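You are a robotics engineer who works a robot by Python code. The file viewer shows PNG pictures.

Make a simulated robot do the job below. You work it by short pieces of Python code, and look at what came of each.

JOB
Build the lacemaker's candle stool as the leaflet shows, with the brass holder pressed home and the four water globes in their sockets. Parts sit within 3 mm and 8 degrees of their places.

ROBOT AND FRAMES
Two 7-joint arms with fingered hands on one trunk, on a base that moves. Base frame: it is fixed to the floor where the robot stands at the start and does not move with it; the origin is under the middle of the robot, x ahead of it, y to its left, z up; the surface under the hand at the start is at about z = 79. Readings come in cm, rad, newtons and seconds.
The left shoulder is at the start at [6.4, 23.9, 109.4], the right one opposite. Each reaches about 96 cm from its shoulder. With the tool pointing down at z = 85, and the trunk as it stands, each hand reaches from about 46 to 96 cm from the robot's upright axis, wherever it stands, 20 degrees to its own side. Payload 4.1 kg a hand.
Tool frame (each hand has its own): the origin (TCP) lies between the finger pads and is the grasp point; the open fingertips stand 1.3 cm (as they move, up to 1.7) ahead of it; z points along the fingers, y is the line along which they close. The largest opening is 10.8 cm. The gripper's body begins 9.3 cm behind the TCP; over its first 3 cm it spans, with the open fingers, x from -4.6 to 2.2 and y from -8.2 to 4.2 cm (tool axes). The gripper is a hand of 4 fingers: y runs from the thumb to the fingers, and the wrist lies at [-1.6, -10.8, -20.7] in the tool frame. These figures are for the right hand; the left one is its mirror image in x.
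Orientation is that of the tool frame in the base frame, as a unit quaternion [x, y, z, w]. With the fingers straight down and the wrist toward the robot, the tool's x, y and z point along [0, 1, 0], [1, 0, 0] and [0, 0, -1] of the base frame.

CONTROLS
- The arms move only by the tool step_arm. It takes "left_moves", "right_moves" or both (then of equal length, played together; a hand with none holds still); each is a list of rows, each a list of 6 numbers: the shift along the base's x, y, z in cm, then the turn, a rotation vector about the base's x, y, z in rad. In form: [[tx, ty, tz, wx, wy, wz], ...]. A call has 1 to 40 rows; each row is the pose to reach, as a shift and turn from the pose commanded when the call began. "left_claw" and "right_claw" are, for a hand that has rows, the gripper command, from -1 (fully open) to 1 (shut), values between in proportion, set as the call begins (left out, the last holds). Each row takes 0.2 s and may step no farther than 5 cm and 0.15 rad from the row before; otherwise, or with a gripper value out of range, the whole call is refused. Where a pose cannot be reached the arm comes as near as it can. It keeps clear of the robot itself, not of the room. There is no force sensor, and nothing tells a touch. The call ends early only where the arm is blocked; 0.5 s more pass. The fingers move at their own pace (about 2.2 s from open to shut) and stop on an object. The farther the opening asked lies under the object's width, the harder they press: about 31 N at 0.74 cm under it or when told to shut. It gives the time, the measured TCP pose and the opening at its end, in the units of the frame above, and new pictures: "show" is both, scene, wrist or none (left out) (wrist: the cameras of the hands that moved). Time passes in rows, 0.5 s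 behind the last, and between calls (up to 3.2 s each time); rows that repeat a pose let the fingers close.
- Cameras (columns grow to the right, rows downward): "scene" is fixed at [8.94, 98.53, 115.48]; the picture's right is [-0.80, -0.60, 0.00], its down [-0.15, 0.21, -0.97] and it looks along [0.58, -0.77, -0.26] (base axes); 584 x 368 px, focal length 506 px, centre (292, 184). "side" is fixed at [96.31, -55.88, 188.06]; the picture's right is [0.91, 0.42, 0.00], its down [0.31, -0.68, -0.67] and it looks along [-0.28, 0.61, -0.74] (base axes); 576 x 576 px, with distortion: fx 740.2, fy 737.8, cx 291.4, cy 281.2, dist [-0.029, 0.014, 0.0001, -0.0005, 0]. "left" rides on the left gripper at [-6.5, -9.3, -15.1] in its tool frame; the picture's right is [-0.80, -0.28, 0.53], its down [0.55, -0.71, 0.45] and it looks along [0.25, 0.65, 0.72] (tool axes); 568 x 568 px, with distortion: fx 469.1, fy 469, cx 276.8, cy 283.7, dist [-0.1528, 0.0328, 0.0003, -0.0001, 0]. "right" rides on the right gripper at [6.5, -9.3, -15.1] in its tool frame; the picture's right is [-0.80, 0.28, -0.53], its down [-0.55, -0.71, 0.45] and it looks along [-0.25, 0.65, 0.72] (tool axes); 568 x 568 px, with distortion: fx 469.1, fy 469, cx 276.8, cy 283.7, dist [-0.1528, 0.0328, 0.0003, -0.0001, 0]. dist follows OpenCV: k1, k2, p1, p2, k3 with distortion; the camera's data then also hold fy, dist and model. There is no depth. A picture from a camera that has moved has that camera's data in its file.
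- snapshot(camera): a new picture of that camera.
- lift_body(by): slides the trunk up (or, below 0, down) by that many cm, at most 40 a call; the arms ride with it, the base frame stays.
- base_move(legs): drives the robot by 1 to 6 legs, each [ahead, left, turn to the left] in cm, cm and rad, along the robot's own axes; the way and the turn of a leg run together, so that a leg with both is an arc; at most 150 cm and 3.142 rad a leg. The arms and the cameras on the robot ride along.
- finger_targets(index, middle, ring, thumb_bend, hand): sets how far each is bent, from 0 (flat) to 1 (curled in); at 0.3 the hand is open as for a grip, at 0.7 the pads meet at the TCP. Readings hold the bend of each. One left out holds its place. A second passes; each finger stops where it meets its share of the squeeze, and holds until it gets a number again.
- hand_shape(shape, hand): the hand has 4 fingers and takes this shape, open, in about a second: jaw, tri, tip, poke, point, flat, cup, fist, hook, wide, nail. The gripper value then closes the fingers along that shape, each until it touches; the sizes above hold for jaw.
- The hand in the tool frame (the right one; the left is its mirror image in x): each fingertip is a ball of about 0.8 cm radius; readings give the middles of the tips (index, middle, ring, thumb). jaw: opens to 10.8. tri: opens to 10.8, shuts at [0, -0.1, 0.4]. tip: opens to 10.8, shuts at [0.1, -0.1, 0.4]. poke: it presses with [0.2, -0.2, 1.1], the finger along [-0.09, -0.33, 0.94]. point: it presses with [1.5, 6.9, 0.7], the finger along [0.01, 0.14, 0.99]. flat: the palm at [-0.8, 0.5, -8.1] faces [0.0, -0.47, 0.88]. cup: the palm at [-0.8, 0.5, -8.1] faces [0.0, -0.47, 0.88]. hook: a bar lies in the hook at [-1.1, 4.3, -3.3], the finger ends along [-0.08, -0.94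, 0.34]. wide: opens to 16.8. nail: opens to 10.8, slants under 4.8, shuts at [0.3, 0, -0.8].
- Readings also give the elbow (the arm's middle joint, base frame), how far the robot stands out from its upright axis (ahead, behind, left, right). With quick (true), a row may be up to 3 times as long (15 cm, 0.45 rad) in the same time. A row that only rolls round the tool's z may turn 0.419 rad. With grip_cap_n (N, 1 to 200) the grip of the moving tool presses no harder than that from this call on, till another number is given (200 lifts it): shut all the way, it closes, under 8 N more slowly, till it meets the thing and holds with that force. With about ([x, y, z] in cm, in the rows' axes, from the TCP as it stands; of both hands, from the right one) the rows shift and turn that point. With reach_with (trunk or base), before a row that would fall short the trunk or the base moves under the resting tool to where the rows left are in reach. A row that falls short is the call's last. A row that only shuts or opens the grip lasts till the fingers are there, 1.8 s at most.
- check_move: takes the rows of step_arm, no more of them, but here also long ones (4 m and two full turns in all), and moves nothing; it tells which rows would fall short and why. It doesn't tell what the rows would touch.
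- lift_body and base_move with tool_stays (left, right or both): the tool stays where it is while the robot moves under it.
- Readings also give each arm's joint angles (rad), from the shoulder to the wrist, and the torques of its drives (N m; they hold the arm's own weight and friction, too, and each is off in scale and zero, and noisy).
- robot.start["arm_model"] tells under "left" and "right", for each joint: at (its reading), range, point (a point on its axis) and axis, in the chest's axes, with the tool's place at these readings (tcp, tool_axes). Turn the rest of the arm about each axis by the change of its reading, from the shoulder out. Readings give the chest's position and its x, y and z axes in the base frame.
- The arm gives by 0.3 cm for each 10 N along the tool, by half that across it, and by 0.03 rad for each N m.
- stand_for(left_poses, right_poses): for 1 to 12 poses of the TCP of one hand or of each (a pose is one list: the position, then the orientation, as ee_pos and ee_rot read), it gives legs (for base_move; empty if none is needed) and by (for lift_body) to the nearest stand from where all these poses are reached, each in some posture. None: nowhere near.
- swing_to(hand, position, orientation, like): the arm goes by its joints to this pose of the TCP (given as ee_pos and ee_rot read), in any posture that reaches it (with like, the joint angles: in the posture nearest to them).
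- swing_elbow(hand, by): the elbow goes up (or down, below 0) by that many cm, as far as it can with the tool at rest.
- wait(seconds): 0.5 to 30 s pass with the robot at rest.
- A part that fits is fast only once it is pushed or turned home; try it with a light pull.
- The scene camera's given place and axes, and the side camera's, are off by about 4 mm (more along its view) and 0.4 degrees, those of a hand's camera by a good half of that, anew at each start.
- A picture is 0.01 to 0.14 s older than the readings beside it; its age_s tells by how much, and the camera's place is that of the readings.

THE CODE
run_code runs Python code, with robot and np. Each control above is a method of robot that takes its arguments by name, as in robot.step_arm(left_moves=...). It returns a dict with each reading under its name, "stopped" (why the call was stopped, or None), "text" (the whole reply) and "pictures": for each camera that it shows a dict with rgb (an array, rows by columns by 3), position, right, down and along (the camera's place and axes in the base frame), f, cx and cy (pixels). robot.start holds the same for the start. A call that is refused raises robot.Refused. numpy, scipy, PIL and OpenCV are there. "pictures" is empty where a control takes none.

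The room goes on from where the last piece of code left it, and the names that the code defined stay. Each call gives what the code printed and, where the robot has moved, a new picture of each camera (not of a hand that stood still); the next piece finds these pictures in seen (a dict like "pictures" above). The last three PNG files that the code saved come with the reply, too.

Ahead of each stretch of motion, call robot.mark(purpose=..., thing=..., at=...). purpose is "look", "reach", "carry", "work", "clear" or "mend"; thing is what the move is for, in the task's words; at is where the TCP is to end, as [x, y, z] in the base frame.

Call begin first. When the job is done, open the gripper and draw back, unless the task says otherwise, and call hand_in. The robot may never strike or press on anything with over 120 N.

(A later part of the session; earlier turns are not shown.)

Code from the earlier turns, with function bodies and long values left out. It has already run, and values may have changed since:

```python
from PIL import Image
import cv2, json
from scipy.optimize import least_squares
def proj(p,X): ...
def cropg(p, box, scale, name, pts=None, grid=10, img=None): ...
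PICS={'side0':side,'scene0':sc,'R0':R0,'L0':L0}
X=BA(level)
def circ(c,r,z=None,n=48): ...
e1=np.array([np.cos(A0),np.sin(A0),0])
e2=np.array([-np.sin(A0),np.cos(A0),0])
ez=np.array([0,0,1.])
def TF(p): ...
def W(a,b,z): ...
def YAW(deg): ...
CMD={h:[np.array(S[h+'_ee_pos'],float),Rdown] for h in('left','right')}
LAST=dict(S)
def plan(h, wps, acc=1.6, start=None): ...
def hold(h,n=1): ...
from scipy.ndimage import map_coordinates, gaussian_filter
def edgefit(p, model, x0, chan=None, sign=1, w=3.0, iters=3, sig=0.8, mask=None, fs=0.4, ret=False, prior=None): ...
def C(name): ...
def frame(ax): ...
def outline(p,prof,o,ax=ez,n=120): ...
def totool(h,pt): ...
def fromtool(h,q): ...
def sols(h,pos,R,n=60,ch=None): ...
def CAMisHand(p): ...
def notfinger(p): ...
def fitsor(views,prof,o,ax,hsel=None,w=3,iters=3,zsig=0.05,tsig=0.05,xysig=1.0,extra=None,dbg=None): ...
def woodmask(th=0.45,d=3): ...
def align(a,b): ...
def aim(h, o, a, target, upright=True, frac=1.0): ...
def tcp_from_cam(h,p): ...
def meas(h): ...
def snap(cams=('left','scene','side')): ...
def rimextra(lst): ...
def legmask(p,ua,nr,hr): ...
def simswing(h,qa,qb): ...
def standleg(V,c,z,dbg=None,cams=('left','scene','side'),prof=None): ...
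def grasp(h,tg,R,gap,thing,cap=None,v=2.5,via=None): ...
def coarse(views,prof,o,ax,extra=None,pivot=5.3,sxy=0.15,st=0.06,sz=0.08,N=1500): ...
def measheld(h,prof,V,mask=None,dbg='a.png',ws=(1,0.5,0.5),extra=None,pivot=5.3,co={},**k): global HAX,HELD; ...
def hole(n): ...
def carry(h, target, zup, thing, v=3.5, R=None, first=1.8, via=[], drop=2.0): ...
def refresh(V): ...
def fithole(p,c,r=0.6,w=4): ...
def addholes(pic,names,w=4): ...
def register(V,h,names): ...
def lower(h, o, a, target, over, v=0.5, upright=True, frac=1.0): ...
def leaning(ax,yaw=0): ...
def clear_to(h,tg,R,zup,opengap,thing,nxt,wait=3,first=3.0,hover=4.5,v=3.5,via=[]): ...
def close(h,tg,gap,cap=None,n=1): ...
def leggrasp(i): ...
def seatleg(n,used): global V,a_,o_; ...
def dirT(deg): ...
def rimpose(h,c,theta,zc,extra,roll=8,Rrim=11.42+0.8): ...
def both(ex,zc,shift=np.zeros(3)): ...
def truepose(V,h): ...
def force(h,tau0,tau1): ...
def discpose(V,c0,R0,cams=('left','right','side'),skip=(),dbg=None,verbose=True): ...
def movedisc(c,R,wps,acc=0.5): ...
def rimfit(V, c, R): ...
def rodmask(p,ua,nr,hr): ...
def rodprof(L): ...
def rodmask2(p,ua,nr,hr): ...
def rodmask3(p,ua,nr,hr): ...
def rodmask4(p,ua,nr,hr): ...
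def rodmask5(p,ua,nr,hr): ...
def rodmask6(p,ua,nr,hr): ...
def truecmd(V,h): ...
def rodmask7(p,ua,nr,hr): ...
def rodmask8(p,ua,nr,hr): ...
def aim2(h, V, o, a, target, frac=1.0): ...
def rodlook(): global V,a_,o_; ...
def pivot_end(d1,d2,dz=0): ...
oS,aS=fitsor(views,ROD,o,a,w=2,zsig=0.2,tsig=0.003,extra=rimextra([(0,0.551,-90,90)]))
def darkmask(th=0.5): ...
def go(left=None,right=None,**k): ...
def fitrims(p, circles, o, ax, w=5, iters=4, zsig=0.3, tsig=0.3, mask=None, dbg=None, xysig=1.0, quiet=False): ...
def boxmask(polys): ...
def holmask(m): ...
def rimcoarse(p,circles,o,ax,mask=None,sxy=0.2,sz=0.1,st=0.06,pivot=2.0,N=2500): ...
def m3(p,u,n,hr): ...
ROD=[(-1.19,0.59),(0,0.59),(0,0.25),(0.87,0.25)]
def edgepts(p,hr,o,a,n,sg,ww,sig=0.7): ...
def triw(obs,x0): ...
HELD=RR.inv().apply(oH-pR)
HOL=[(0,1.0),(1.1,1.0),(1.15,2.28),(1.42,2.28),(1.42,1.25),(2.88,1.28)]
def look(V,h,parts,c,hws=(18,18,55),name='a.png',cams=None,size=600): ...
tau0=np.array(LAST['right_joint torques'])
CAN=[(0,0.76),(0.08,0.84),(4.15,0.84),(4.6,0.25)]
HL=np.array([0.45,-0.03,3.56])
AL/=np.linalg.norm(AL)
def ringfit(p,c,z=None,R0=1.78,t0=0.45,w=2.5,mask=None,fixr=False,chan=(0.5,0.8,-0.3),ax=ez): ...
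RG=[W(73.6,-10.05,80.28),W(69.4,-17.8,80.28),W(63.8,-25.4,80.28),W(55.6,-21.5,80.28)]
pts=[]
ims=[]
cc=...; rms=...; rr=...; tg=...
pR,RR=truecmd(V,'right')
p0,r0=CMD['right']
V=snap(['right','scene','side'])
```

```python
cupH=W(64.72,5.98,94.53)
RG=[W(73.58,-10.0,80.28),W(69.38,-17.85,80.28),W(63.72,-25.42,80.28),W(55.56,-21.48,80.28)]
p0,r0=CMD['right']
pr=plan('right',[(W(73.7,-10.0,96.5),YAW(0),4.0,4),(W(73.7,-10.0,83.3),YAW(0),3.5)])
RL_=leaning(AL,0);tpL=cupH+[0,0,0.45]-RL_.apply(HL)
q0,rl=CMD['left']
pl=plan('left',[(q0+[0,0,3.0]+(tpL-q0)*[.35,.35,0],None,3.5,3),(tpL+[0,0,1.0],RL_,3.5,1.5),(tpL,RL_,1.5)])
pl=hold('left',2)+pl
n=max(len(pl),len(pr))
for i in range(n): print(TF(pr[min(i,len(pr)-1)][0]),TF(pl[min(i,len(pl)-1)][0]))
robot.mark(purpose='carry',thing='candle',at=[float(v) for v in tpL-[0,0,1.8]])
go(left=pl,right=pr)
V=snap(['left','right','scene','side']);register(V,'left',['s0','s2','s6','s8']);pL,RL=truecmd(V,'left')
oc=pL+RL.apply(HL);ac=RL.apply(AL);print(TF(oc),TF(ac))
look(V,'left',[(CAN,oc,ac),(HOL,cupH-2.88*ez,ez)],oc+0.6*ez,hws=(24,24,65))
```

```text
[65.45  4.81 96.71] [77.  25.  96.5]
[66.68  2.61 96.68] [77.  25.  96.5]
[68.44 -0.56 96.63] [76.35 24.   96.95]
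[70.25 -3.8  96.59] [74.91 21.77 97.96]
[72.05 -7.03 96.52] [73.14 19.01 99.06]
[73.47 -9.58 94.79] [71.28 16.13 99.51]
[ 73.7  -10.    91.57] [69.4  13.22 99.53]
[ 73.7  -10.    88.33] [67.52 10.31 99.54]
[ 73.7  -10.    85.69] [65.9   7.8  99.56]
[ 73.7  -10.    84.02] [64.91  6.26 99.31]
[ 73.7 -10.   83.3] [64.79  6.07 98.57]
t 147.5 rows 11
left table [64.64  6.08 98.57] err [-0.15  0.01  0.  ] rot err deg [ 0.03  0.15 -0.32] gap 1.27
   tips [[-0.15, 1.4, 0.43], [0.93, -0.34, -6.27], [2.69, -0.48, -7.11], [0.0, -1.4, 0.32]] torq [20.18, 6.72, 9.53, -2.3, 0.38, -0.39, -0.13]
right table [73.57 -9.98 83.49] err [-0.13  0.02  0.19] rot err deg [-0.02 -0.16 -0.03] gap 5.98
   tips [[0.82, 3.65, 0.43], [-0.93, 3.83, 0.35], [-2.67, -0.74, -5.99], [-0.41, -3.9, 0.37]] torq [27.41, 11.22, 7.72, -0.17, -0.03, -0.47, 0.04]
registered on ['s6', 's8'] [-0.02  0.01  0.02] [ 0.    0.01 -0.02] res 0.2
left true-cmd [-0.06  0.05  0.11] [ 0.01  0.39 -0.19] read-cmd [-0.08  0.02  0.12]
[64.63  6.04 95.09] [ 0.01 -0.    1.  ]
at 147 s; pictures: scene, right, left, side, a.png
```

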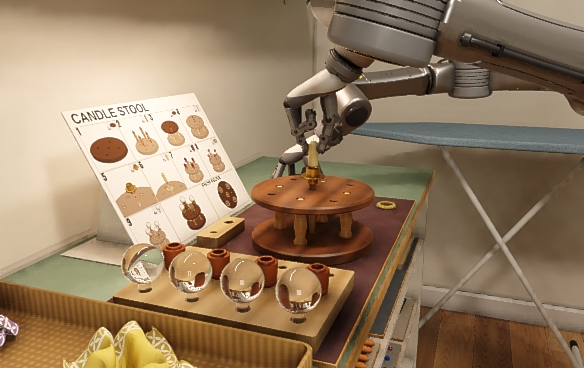

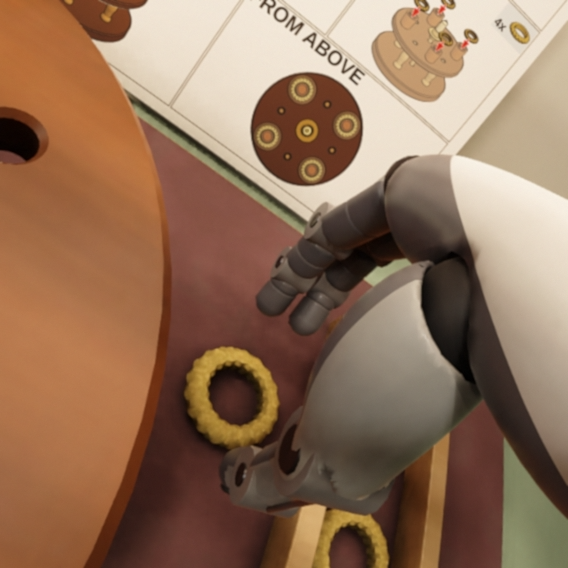

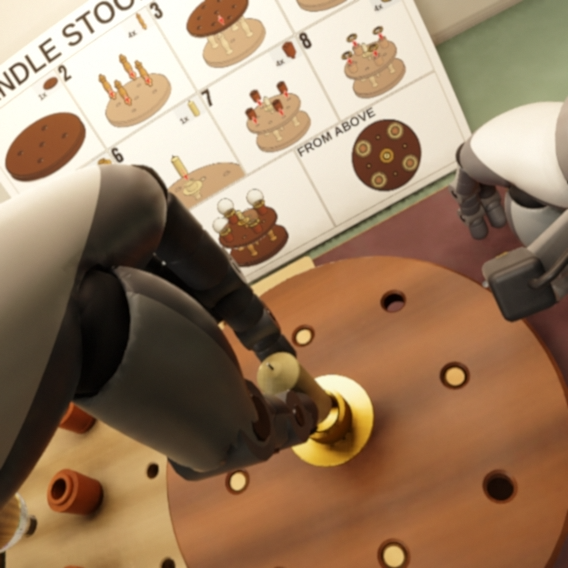

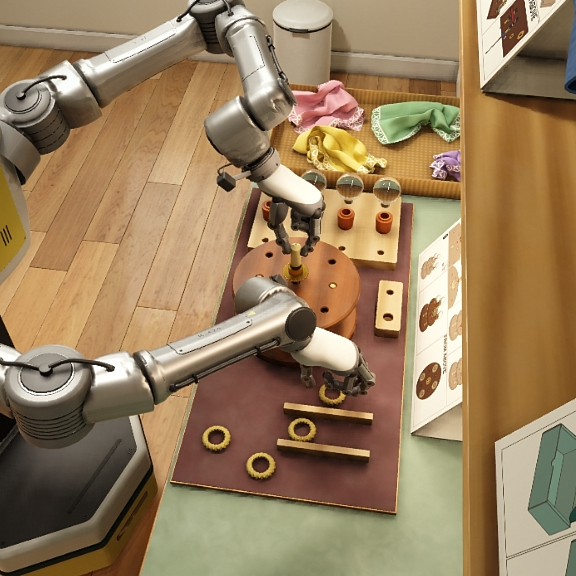

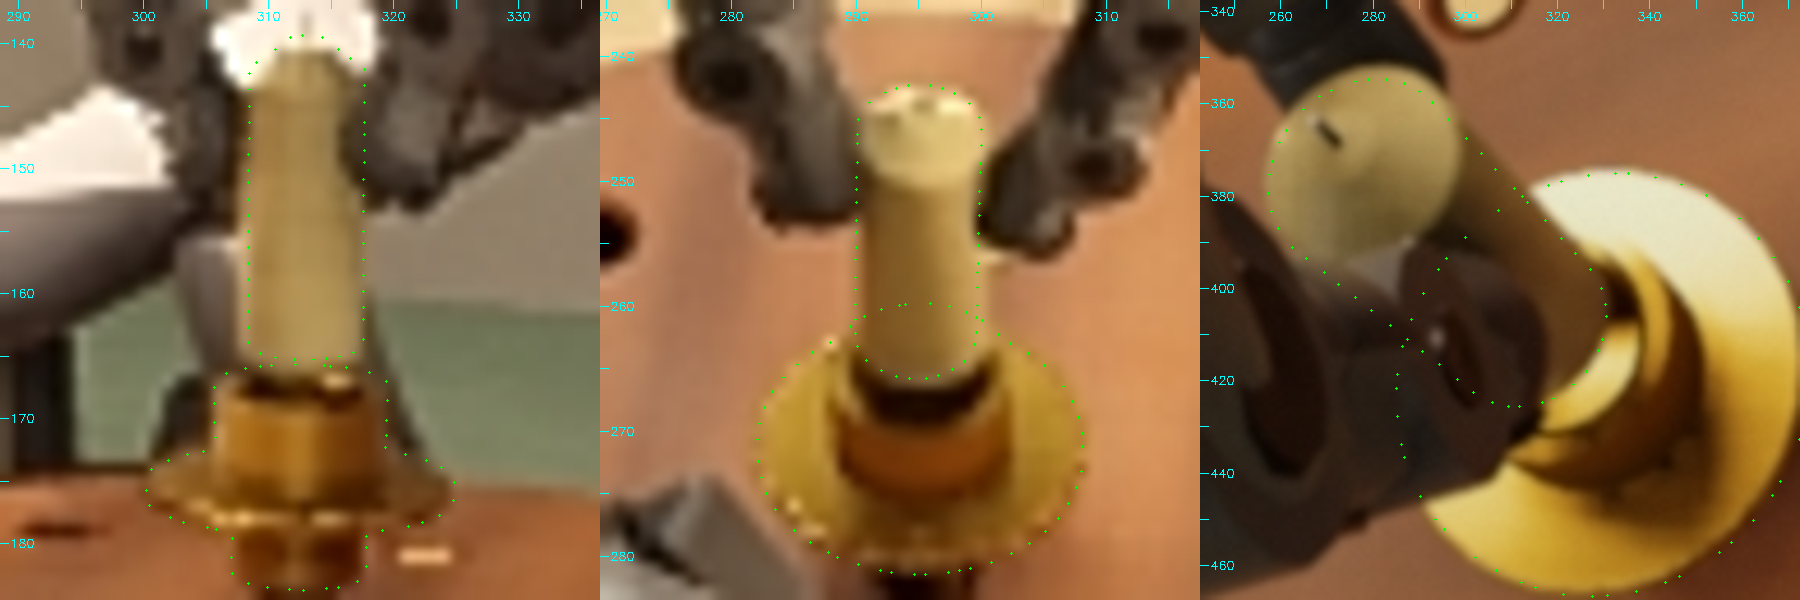

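```python
ks=[k for k in PICS if k.startswith('R')];pp=C(ks[-2]);print(ks[-2:])
pts=np.vstack([proj(pp,circ(cupH-d*ez,0.9,n=90)) for d in(1.0,1.4)])
a=cropg(pp,(205,355,280,430),10,None,pts)
cc,rr,rms,tg=ringfit(V['right'],RG[0],w=6);print(TF(cc),rr,rms,totool('right',cc),TF(meas('right')[0]-CMD['right'][0]))
u=proj(V['right'],cc)[0].astype(int)
Image.fromarray(np.hstack([a,cv2.resize(cropg(V['right'],(u[0]-65,u[1]-65,u[0]+65,u[1]+65),6,None,tg),(750,750))])).save('a.png')
```

```text
['R70', 'R71']
[ 73.71 -10.09  80.28] [1.82 0.43] 0.5191181463638506 [-0.09  0.14  3.32] [-0.12  0.01  0.3 ]
at 147 s; pictures: a.png
```

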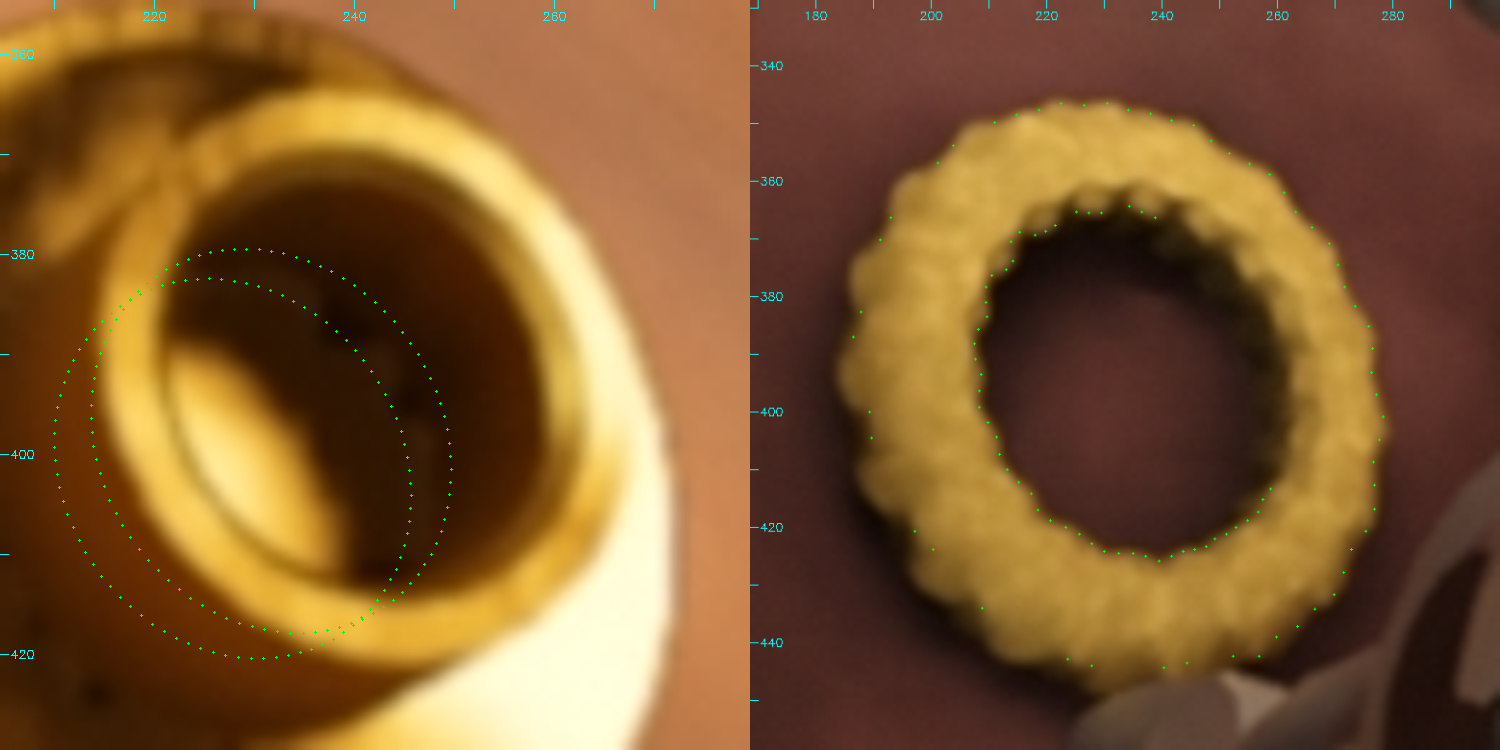

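```python
tauL=np.array(LAST['left_joint torques']);tauR=np.array(LAST['right_joint torques'])
tg=CMD['left'][0]+0.02*e1-0.05*e2
pl=plan('left',[(tg-[0,0,0.35],None,0.35,0.1),(tg-[0,0,1.72],None,0.5)])
pr=plan('right',[(W(73.7,-10.05,80.98),None,0.8)])
go(left=pl,right=pr)
V=snap(['left','right','scene','side']);register(V,'left',['s0','s2','s6','s8']);pL,RL=truecmd(V,'left')
print(force('left',tauL,LAST['left_joint torques']),force('right',tauR,LAST['right_joint torques']),TF(meas('right')[0]))
oc=pL+RL.apply(HL);ac=RL.apply(AL);print(TF(oc),TF(ac))
look(V,'left',[(CAN,oc,ac),(HOL,cupH-2.88*ez,ez)],oc+1.6*ez,hws=(24,24,65))
```

```text
t 148.8 rows 4
left table [64.7   6.   96.85] err [-0.11 -0.01  0.  ] rot err deg [-0.35 -0.27 -0.12] gap 1.27
   tips [[-0.15, 1.4, 0.43], [0.93, -0.34, -6.27], [2.69, -0.48, -7.11], [0.0, -1.4, 0.32]] torq [19.51, 7.28, 9.4, -2.27, 0.3, -0.36, -0.1]
right table [ 73.5  -10.13  81.12] err [-0.2  -0.08  0.14] rot err deg [-0.11 -0.23 -0.03] gap 5.97
   tips [[0.82, 3.65, 0.43], [-0.93, 3.83, 0.35], [-2.67, -0.74, -5.99], [-0.41, -3.9, 0.37]] torq [26.1, 10.18, 7.22, -1.12, -0.04, -0.31, -0.06]
registered on ['s6', 's8'] [-0.02 -0.1  -0.  ] [-0.05  0.03  0.03] res 0.4
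left true-cmd [-0.06  0.03  0.1 ] [-0.36 -0.14 -0.24] read-cmd [-0.15  0.06  0.03]
[-0.14  1.08 -0.36] [ 3.42  1.28 -3.62] [ 73.56 -10.18  81.34]
[64.69  5.94 93.36] [-0.    0.01  1.  ]
at 149 s; pictures: scene, right, left, side, a.png
```

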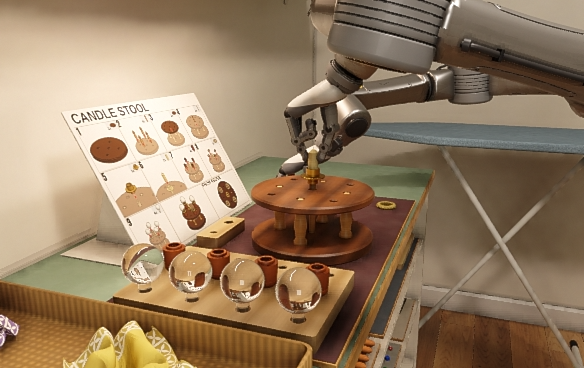

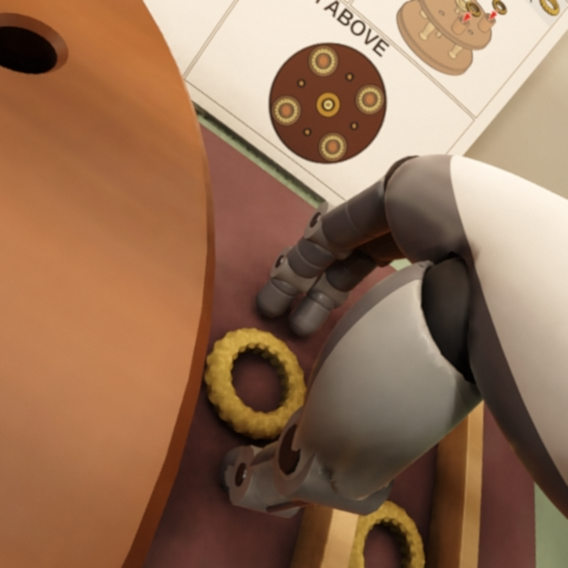

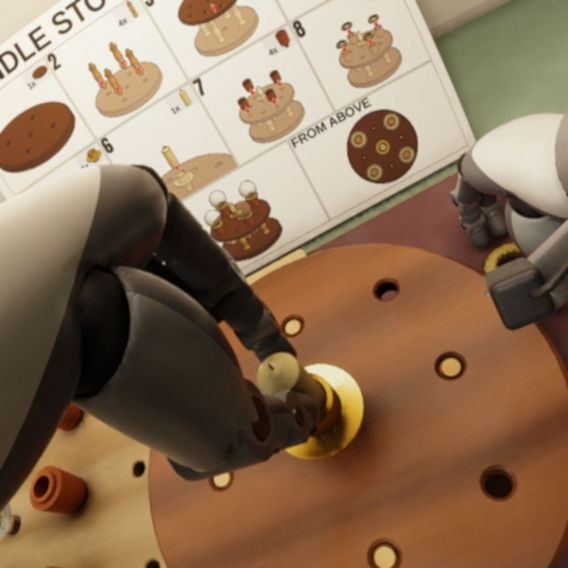

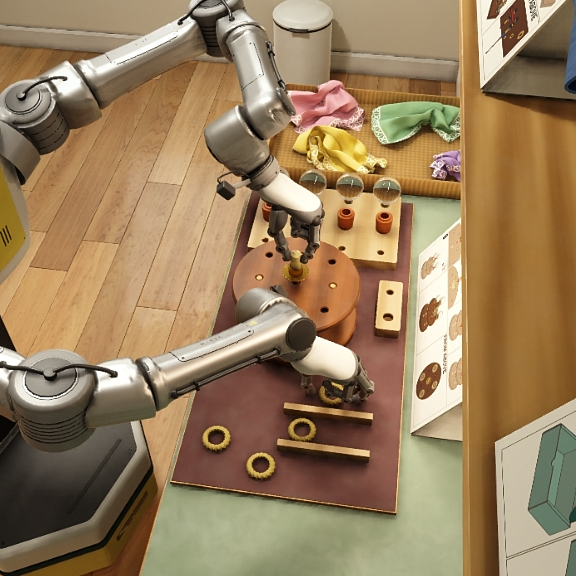

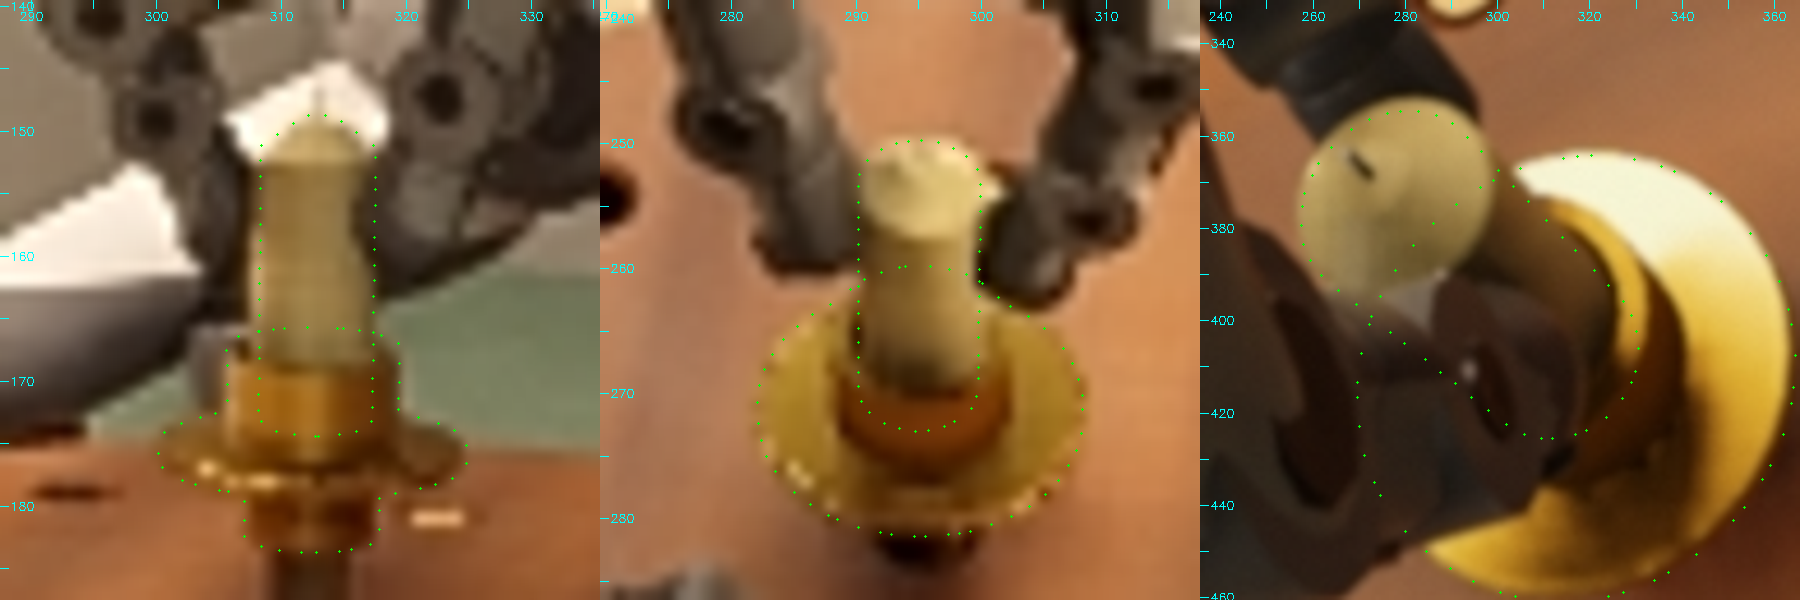

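```python
cc,rr,rms,tg=ringfit(V['right'],RG[0],w=6,fixr=True,R0=1.81,t0=0.45);print(TF(cc),totool('right',cc))
go(left=[(CMD['left'][0]-[0,0,0.2],CMD['left'][1]),(CMD['left'][0]-[0,0,0.38],CMD['left'][1])],right=hold('right',2),rgap=0,cap=12)
V=snap(['left','right','scene','side']);register(V,'left',['s0','s2','s6','s8']);pL,RL=truecmd(V,'left')
print(force('left',tauL,LAST['left_joint torques']),force('right',tauR,LAST['right_joint torques']),TF(meas('right')[0]))
oc=pL+RL.apply(HL);ac=RL.apply(AL);print(TF(oc),TF(ac))
```

```text
[ 73.64 -10.19  80.28] [-0.01  0.08  1.06]
t 149.7 rows 2
left table [64.7   5.94 96.65] err [-0.11 -0.08  0.18] rot err deg [-0.38 -0.44 -0.18] gap 1.29
   tips [[-0.15, 1.4, 0.43], [0.93, -0.34, -6.27], [2.69, -0.48, -7.11], [0.05, -1.56, 0.28]] torq [18.15, 6.43, 8.41, -1.94, 0.44, -0.2, -0.13]
right table [ 73.52 -10.17  81.15] err [-0.18 -0.12  0.17] rot err deg [-0.11 -0.23 -0.19] gap 4.55
   tips [[0.98, 3.01, 0.35], [-0.92, 2.77, 0.38], [-2.67, -0.74, -5.99], [-0.3, -2.95, 0.26]] torq [26.22, 8.68, 6.99, -0.39, 0.2, -0.13, 0.04]
registered on ['s6', 's8'] [-0.05 -0.    0.01] [0.   0.04 0.  ] res 0.3
left true-cmd [-0.07 -0.01  0.26] [-0.39 -0.19 -0.21] read-cmd [-0.09 -0.07  0.25]
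[-0.08  0.29 -3.28] [ 2.25  2.68 -3.8 ] [ 73.57 -10.22  81.38]
[64.69  5.89 93.14] [-0.    0.01  1.  ]
at 150 s; pictures: scene, right, side
```

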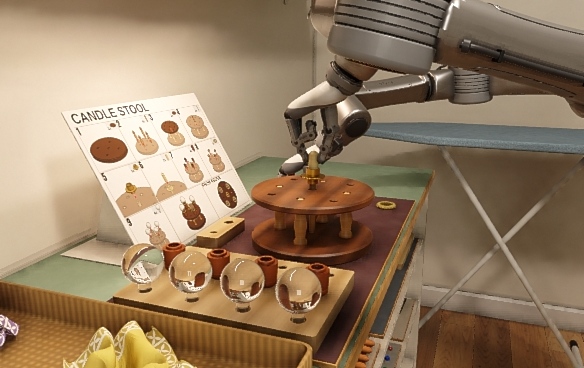

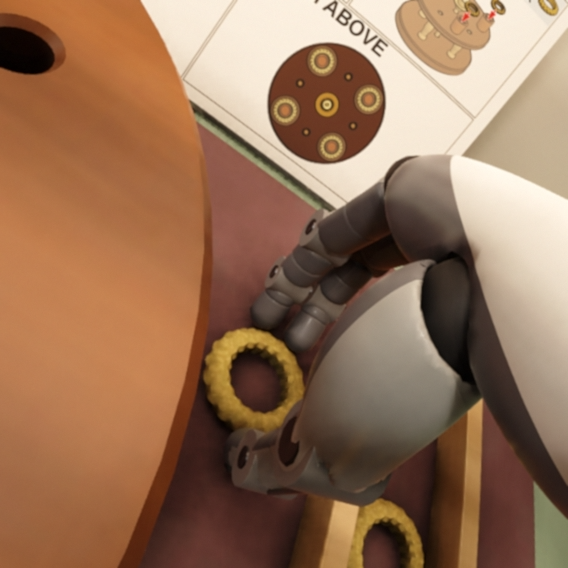

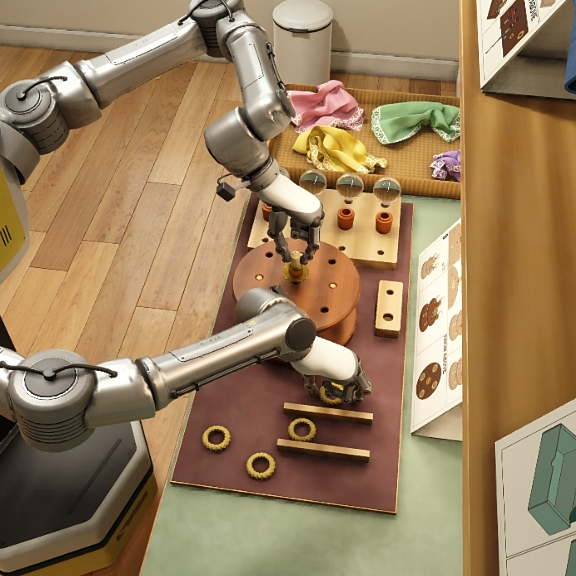

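```python
for i in range(4): print(TF(X['cup%d'%i]),TF(X['glo%d'%i]))
CUP=[(0,1.4),(0.5,1.75),(3.4,1.75),(3.45,1.25),(4.05,1.25)]
oCU=[np.array([*X['cup%d'%i][:2],82.25]) for i in range(4)]
ims=[]
for k,i in(('R62',3),('L71',1),('scene71',0)):
    p=C(k);u=proj(p,oCU[i]+2*ez)[0].astype(int);hw=45 if k[0]!='s' else 24
    ims.append(cv2.resize(cropg(p,(u[0]-hw,u[1]-hw,u[0]+hw,u[1]+hw),300/hw,None,outline(p,CUP,oCU[i],ez,60)),(600,600)))
Image.fromarray(np.hstack(ims)).save('a.png')
p=C('L71');cropg(p,(170,10,430,170),6.5,'b.png')
```

```text
[56.08 30.01 86.25] [56.11 37.79 86.3 ]
[63.89 30.02 86.25] [63.91 37.86 86.33]
[71.7  30.   86.26] [71.74 37.83 86.32]
[79.51 29.99 86.26] [79.53 37.83 86.34]
at 150 s; pictures: a.png, b.png
```

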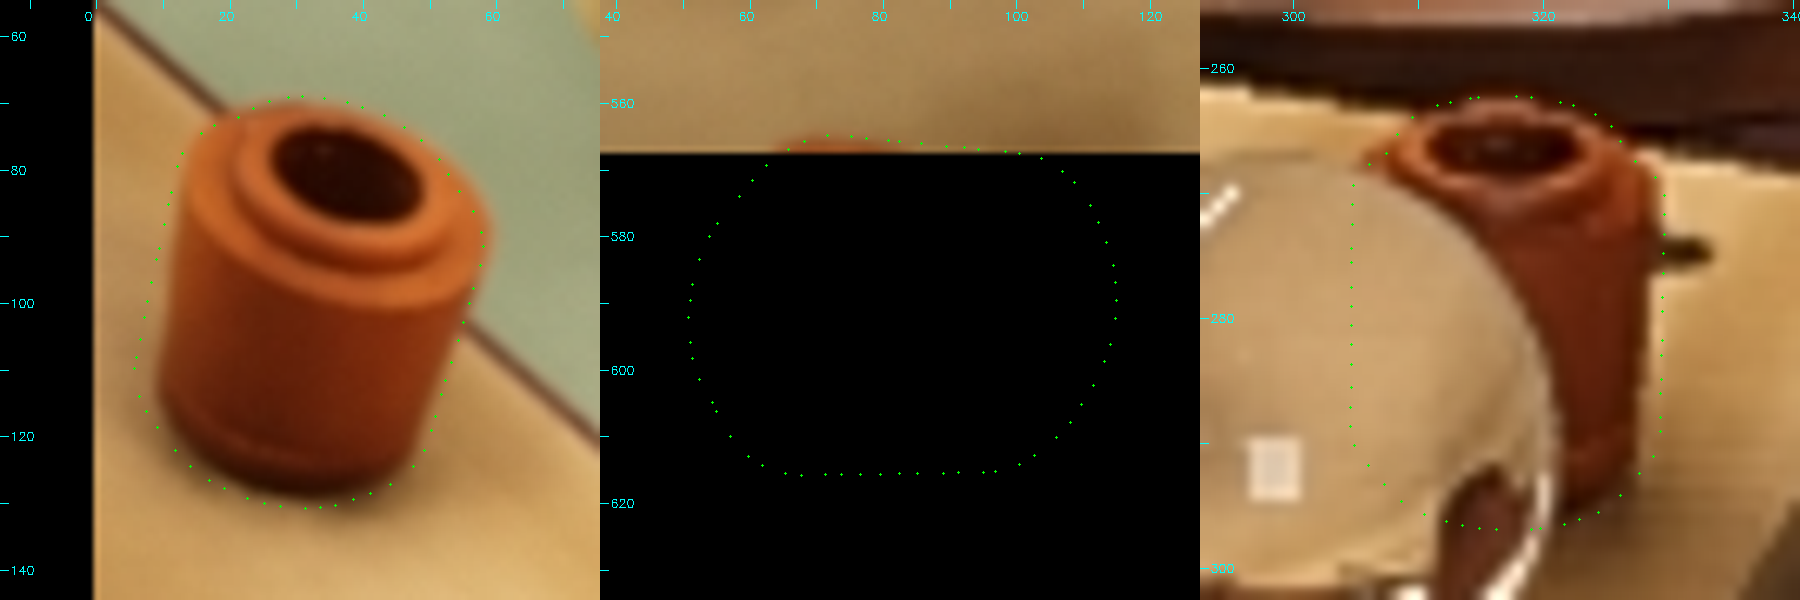

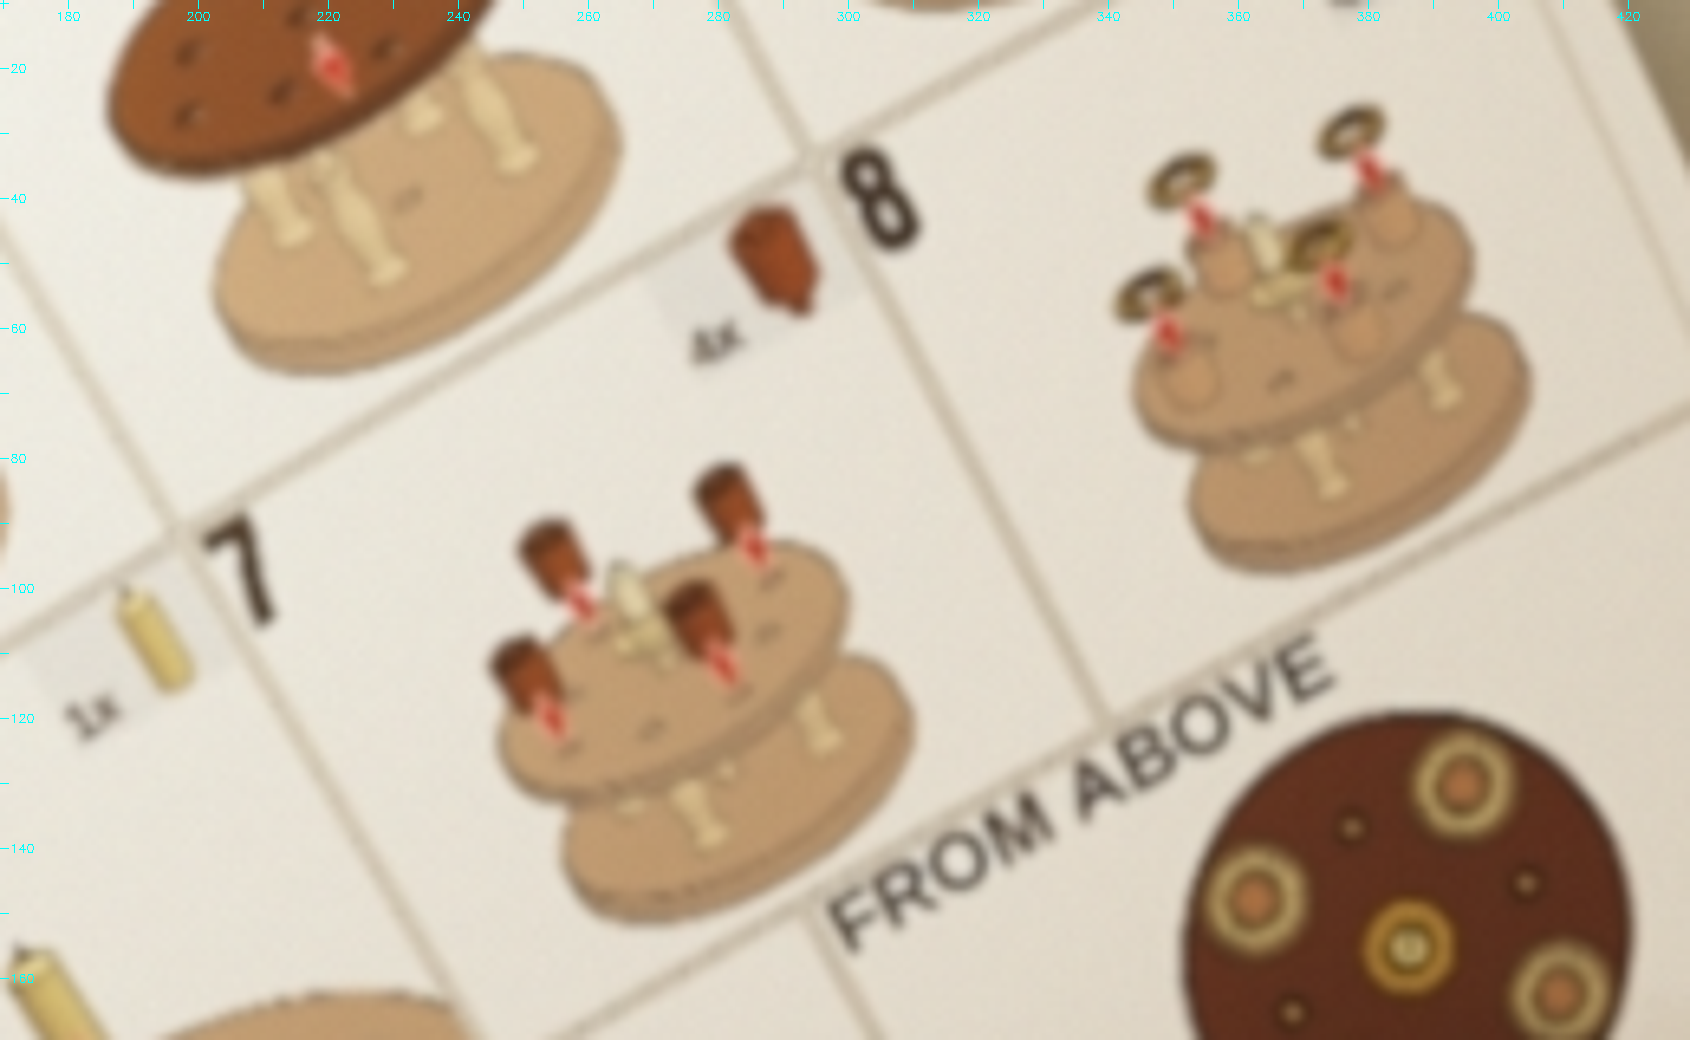

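```python
q0,rl=CMD['left'];p0,r0=CMD['right']
robot.mark(purpose='clear',thing='candle',at=[float(v) for v in q0+[0,0,3.8]])
go(left=hold('left',2)+plan('left',[(q0+[0,0,3.8],None,1.8)]),right=hold('right',2)+plan('right',[(p0+[0,0,1.0],None,0.6),(p0+[0,0,3.0],None,1.5)]),lgap=5.2)
V=snap(['left','right','scene','side'])
look(V,'left',[(CAN,W(64.72,5.98,93.15),ez),(HOL,cupH-2.88*ez,ez)],cupH+0.6*ez,hws=(24,24,65))
```

```text
t 152.8 rows 6
left table [ 64.9    5.86 100.16] err [ 0.09 -0.16 -0.11] rot err deg [-0.35 -0.27 -0.12] gap 5.18
   tips [[-0.01, 3.34, 0.43], [0.98, -0.39, -5.1], [2.73, -0.69, -5.98], [0.27, -3.35, 0.33]] torq [18.99, 6.5, 9.32, -2.48, 0.26, -0.37, -0.06]
right table [ 73.47 -10.12  83.98] err [-0.23 -0.07  0.  ] rot err deg [-0.18 -0.14 -0.03] gap 3.5
   tips [[0.88, 2.43, 0.32], [-0.9, 2.19, 0.5], [-2.74, -0.67, -6.6], [-0.25, -2.71, 0.34]] torq [27.37, 10.07, 8.97, -0.47, 0.12, -0.58, -0.03]
at 153 s; pictures: scene, right, left, side, a.png
```

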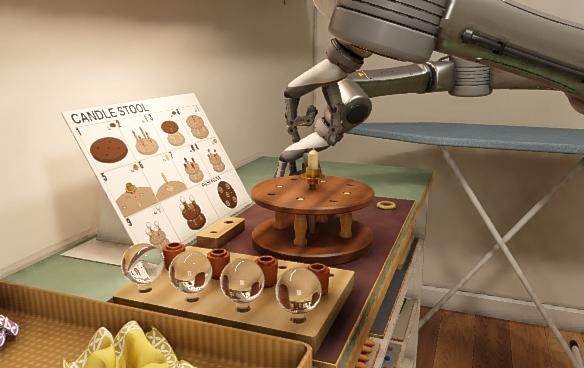

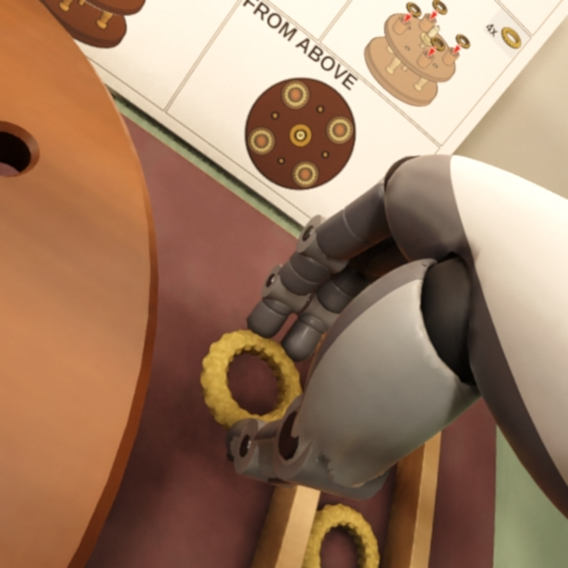

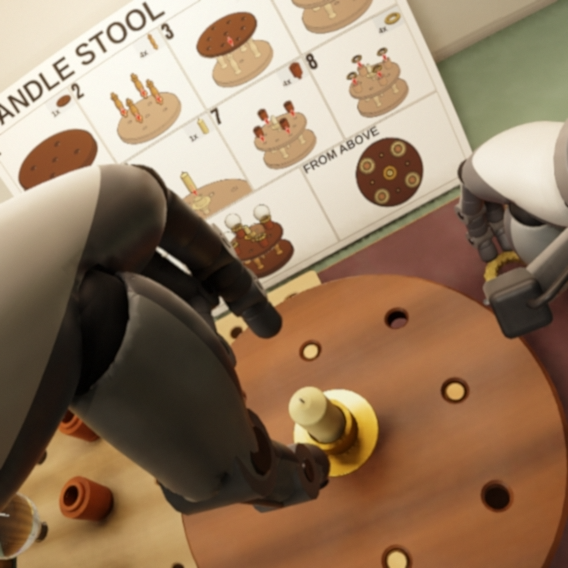

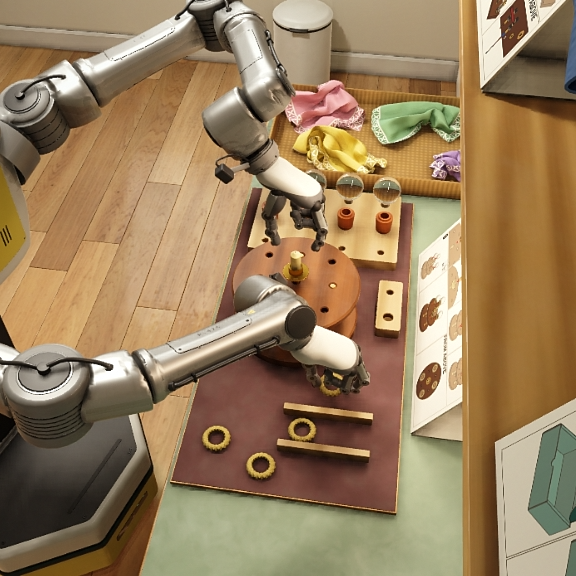

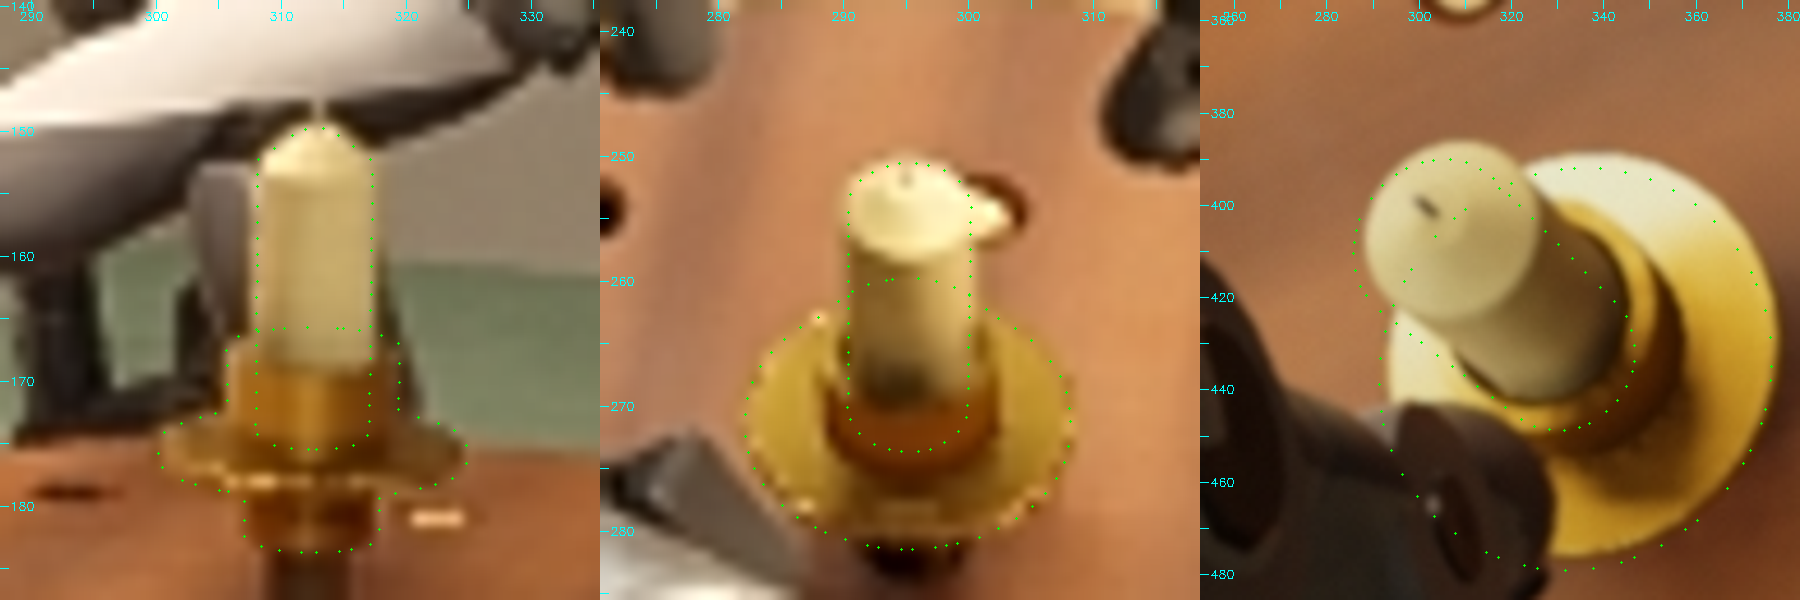

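```python
def ringpose(views,o,ax,R0=1.81,t0=0.45,w=5,zsig=0.2,tsig=0.15,iters=4,dbg=None,quiet=False):
    o0=np.array(o,float);ax0=np.array(ax,float)/np.linalg.norm(ax);x=np.zeros(5)
    def pose(x): a=ax0+x[3]*e1+x[4]*e2;return o0+x[:3],a/np.linalg.norm(a)
    ang=np.linspace(0,2*np.pi,90,endpoint=False)
    def model(p,oo,aa):
        A=np.cross(e2,aa);A/=np.linalg.norm(A);B=np.cross(aa,A)
        d=np.cos(ang)[:,None]*A+np.sin(ang)[:,None]*B;t=-np.sin(ang)[:,None]*A+np.cos(ang)[:,None]*B
        m=oo+R0*d;v=m-p['position'];n=np.cross(t,v);n/=np.linalg.norm(n,axis=1,keepdims=True);n*=np.sign((n*d).sum(1))[:,None]
        a=np.r_[m+t0*n,m-t0*n];return a,a+0.01*np.r_[n,-n]
    Y=[]
    for p,_ in views:
        c=gaussian_filter(p['rgb'].astype(float),(0.7,0.7,0));y=(c[...,1]-c[...,2])/(c[...,0]+25)   # yellowness
        Y.append(y)
    for it in range(iters):
        D=[]
        for (p,wv),y in zip(views,Y):
            a,b=model(p,*pose(x));u=proj(p,a);n=proj(p,b)-u;n/=np.linalg.norm(n,axis=1,keepdims=True)
            ppc=p['f']/np.linalg.norm(o0-p['position']);ww=max(1.5,(w if it==0 else 3)*min(1,ppc/18))
            s=np.arange(-ww,ww+.01,0.1);q=u[:,None]+n[:,None]*s[None,:,None]
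            pr=map_coordinates(y,[q[...,1],q[...,0]],order=3,mode='nearest');e=-np.gradient(pr,axis=1)*10
            k=e.argmax(1);st=e.max(1);tg=u+n*s[k][:,None]
            inside=map_coordinates(y,(tg-n*min(3,ppc*0.2)).T[::-1],order=1,mode='nearest')
            out=np.stack([map_coordinates(p['rgb'][...,j].astype(float),(tg+n*min(3,ppc*0.2)).T[::-1],order=1,mode='nearest') for j in range(3)],1)
            finger=(out.max(1)-out.min(1))/(out.max(1)+10)<0.24
            ok=(k>0)&(k<len(s)-1)&(inside>0.33)&(st>0.015)&(~finger|(not CAMisHand(p)))
            D.append((p,ok,n,tg,wv*np.sqrt(np.clip(st/0.05,0,1))))
        def f(x):
            oo,aa=pose(x)
            return np.concatenate([(((proj(p,model(p,oo,aa)[0])-tg)*n).sum(1)*wt)[ok] for p,ok,n,tg,wt in D]+[x/np.array([1,1,zsig,tsig,tsig])])
        r=least_squares(f,x,loss='cauchy',f_scale=1.0);x=r.x
    oo,aa=pose(x)
    if not quiet: print('ring',TF(oo),'tilt',np.degrees(TF(aa)[:2]),'res',np.median(np.abs(r.fun)).round(2),[int(d[1].sum()) for d in D])
    if dbg:
        ims=[]
        for p,ok,n,tg,wt in D:
            u=proj(p,model(p,oo,aa)[0]);c=(u.min(0)+u.max(0))/2;hw=int((u.max(0)-u.min(0)).max()*0.68)+5
            box=(int(c[0])-hw,int(c[1])-hw,int(c[0])+hw,int(c[1])+hw);sc_=600/(2*hw);im=cropg(p,box,sc_,None,u,grid=0)
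            for q in tg[ok]: cv2.circle(im,(int((q[0]-box[0]+.5)*sc_),int((q[1]-box[1]+.5)*sc_)),1,(0,120,255),-1)
            ims.append(cv2.resize(im,(600,600)))
        Image.fromarray(np.hstack(ims)).save(dbg)
    return oo,aa
ks=[k for k in PICS if k.startswith('R')];print(ks[-4:])
for k in ks[-4:-1]:
    o,a=ringpose([(C(k),1)],RG[0],ez,zsig=0.5);pp,rr=tcp_from_cam('right',PICS[k]);print(k,rr.inv().apply(o-pp))
o,a=ringpose([(V['right'],1)],fromtool('right',[0,0,0.9]),ez,w=7,zsig=0.5,dbg='a.png');print(totool('right',o))
```

```text
['R71', 'R72', 'R73', 'R74']
ring [73.34 -9.8  81.03] tilt [4.8  0.06] res 0.65 [122]
R71 [ 0.2  -0.24  2.58]
ring [ 73.48 -10.02  80.64] tilt [2.31 0.24] res 0.49 [103]
R72 [ 0.16 -0.08  0.7 ]
ring [ 73.46 -10.01  80.7 ] tilt [ 1.82 -0.4 ] res 0.45 [93]
R73 [ 0.21 -0.11  0.67]
ring [ 73.91 -10.21  82.44] tilt [-1.28  0.75] res 0.33 [83]
[-0.13  0.25  1.6 ]
at 153 s; pictures: a.png
```

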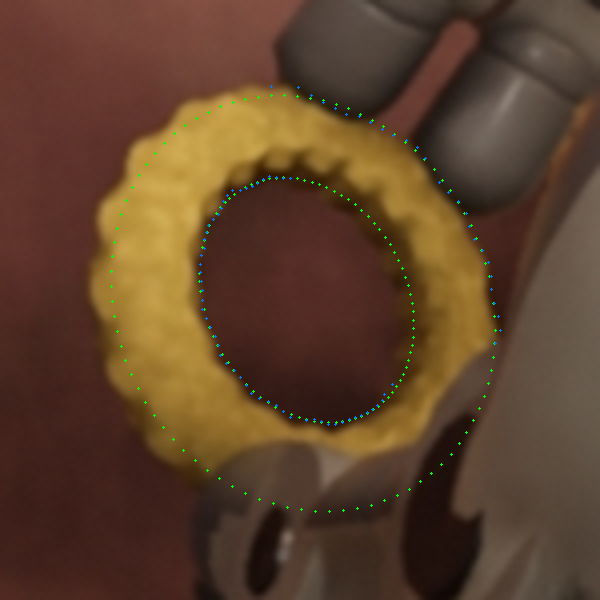

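```python
ks=[k for k in PICS if k.startswith('R')]
ims=[]
for k in ('R71','R72','R74'):
    p=C(k);c=gaussian_filter(p['rgb'].astype(float),(0.7,0.7,0));y=(c[...,1]-c[...,2])/(c[...,0]+25)
    im=np.clip(y*500,0,255).astype(np.uint8);ims.append(cropg(p,(175,310,325,460),4,None,img=np.dstack([im]*3)))
Image.fromarray(np.hstack(ims)).save('a.png')
Image.fromarray(np.hstack([cropg(C(k),(175,310,325,460),4,None) for k in ('R72','R73','R74')])).save('b.png')
```

```text
at 153 s; pictures: a.png, b.png
```

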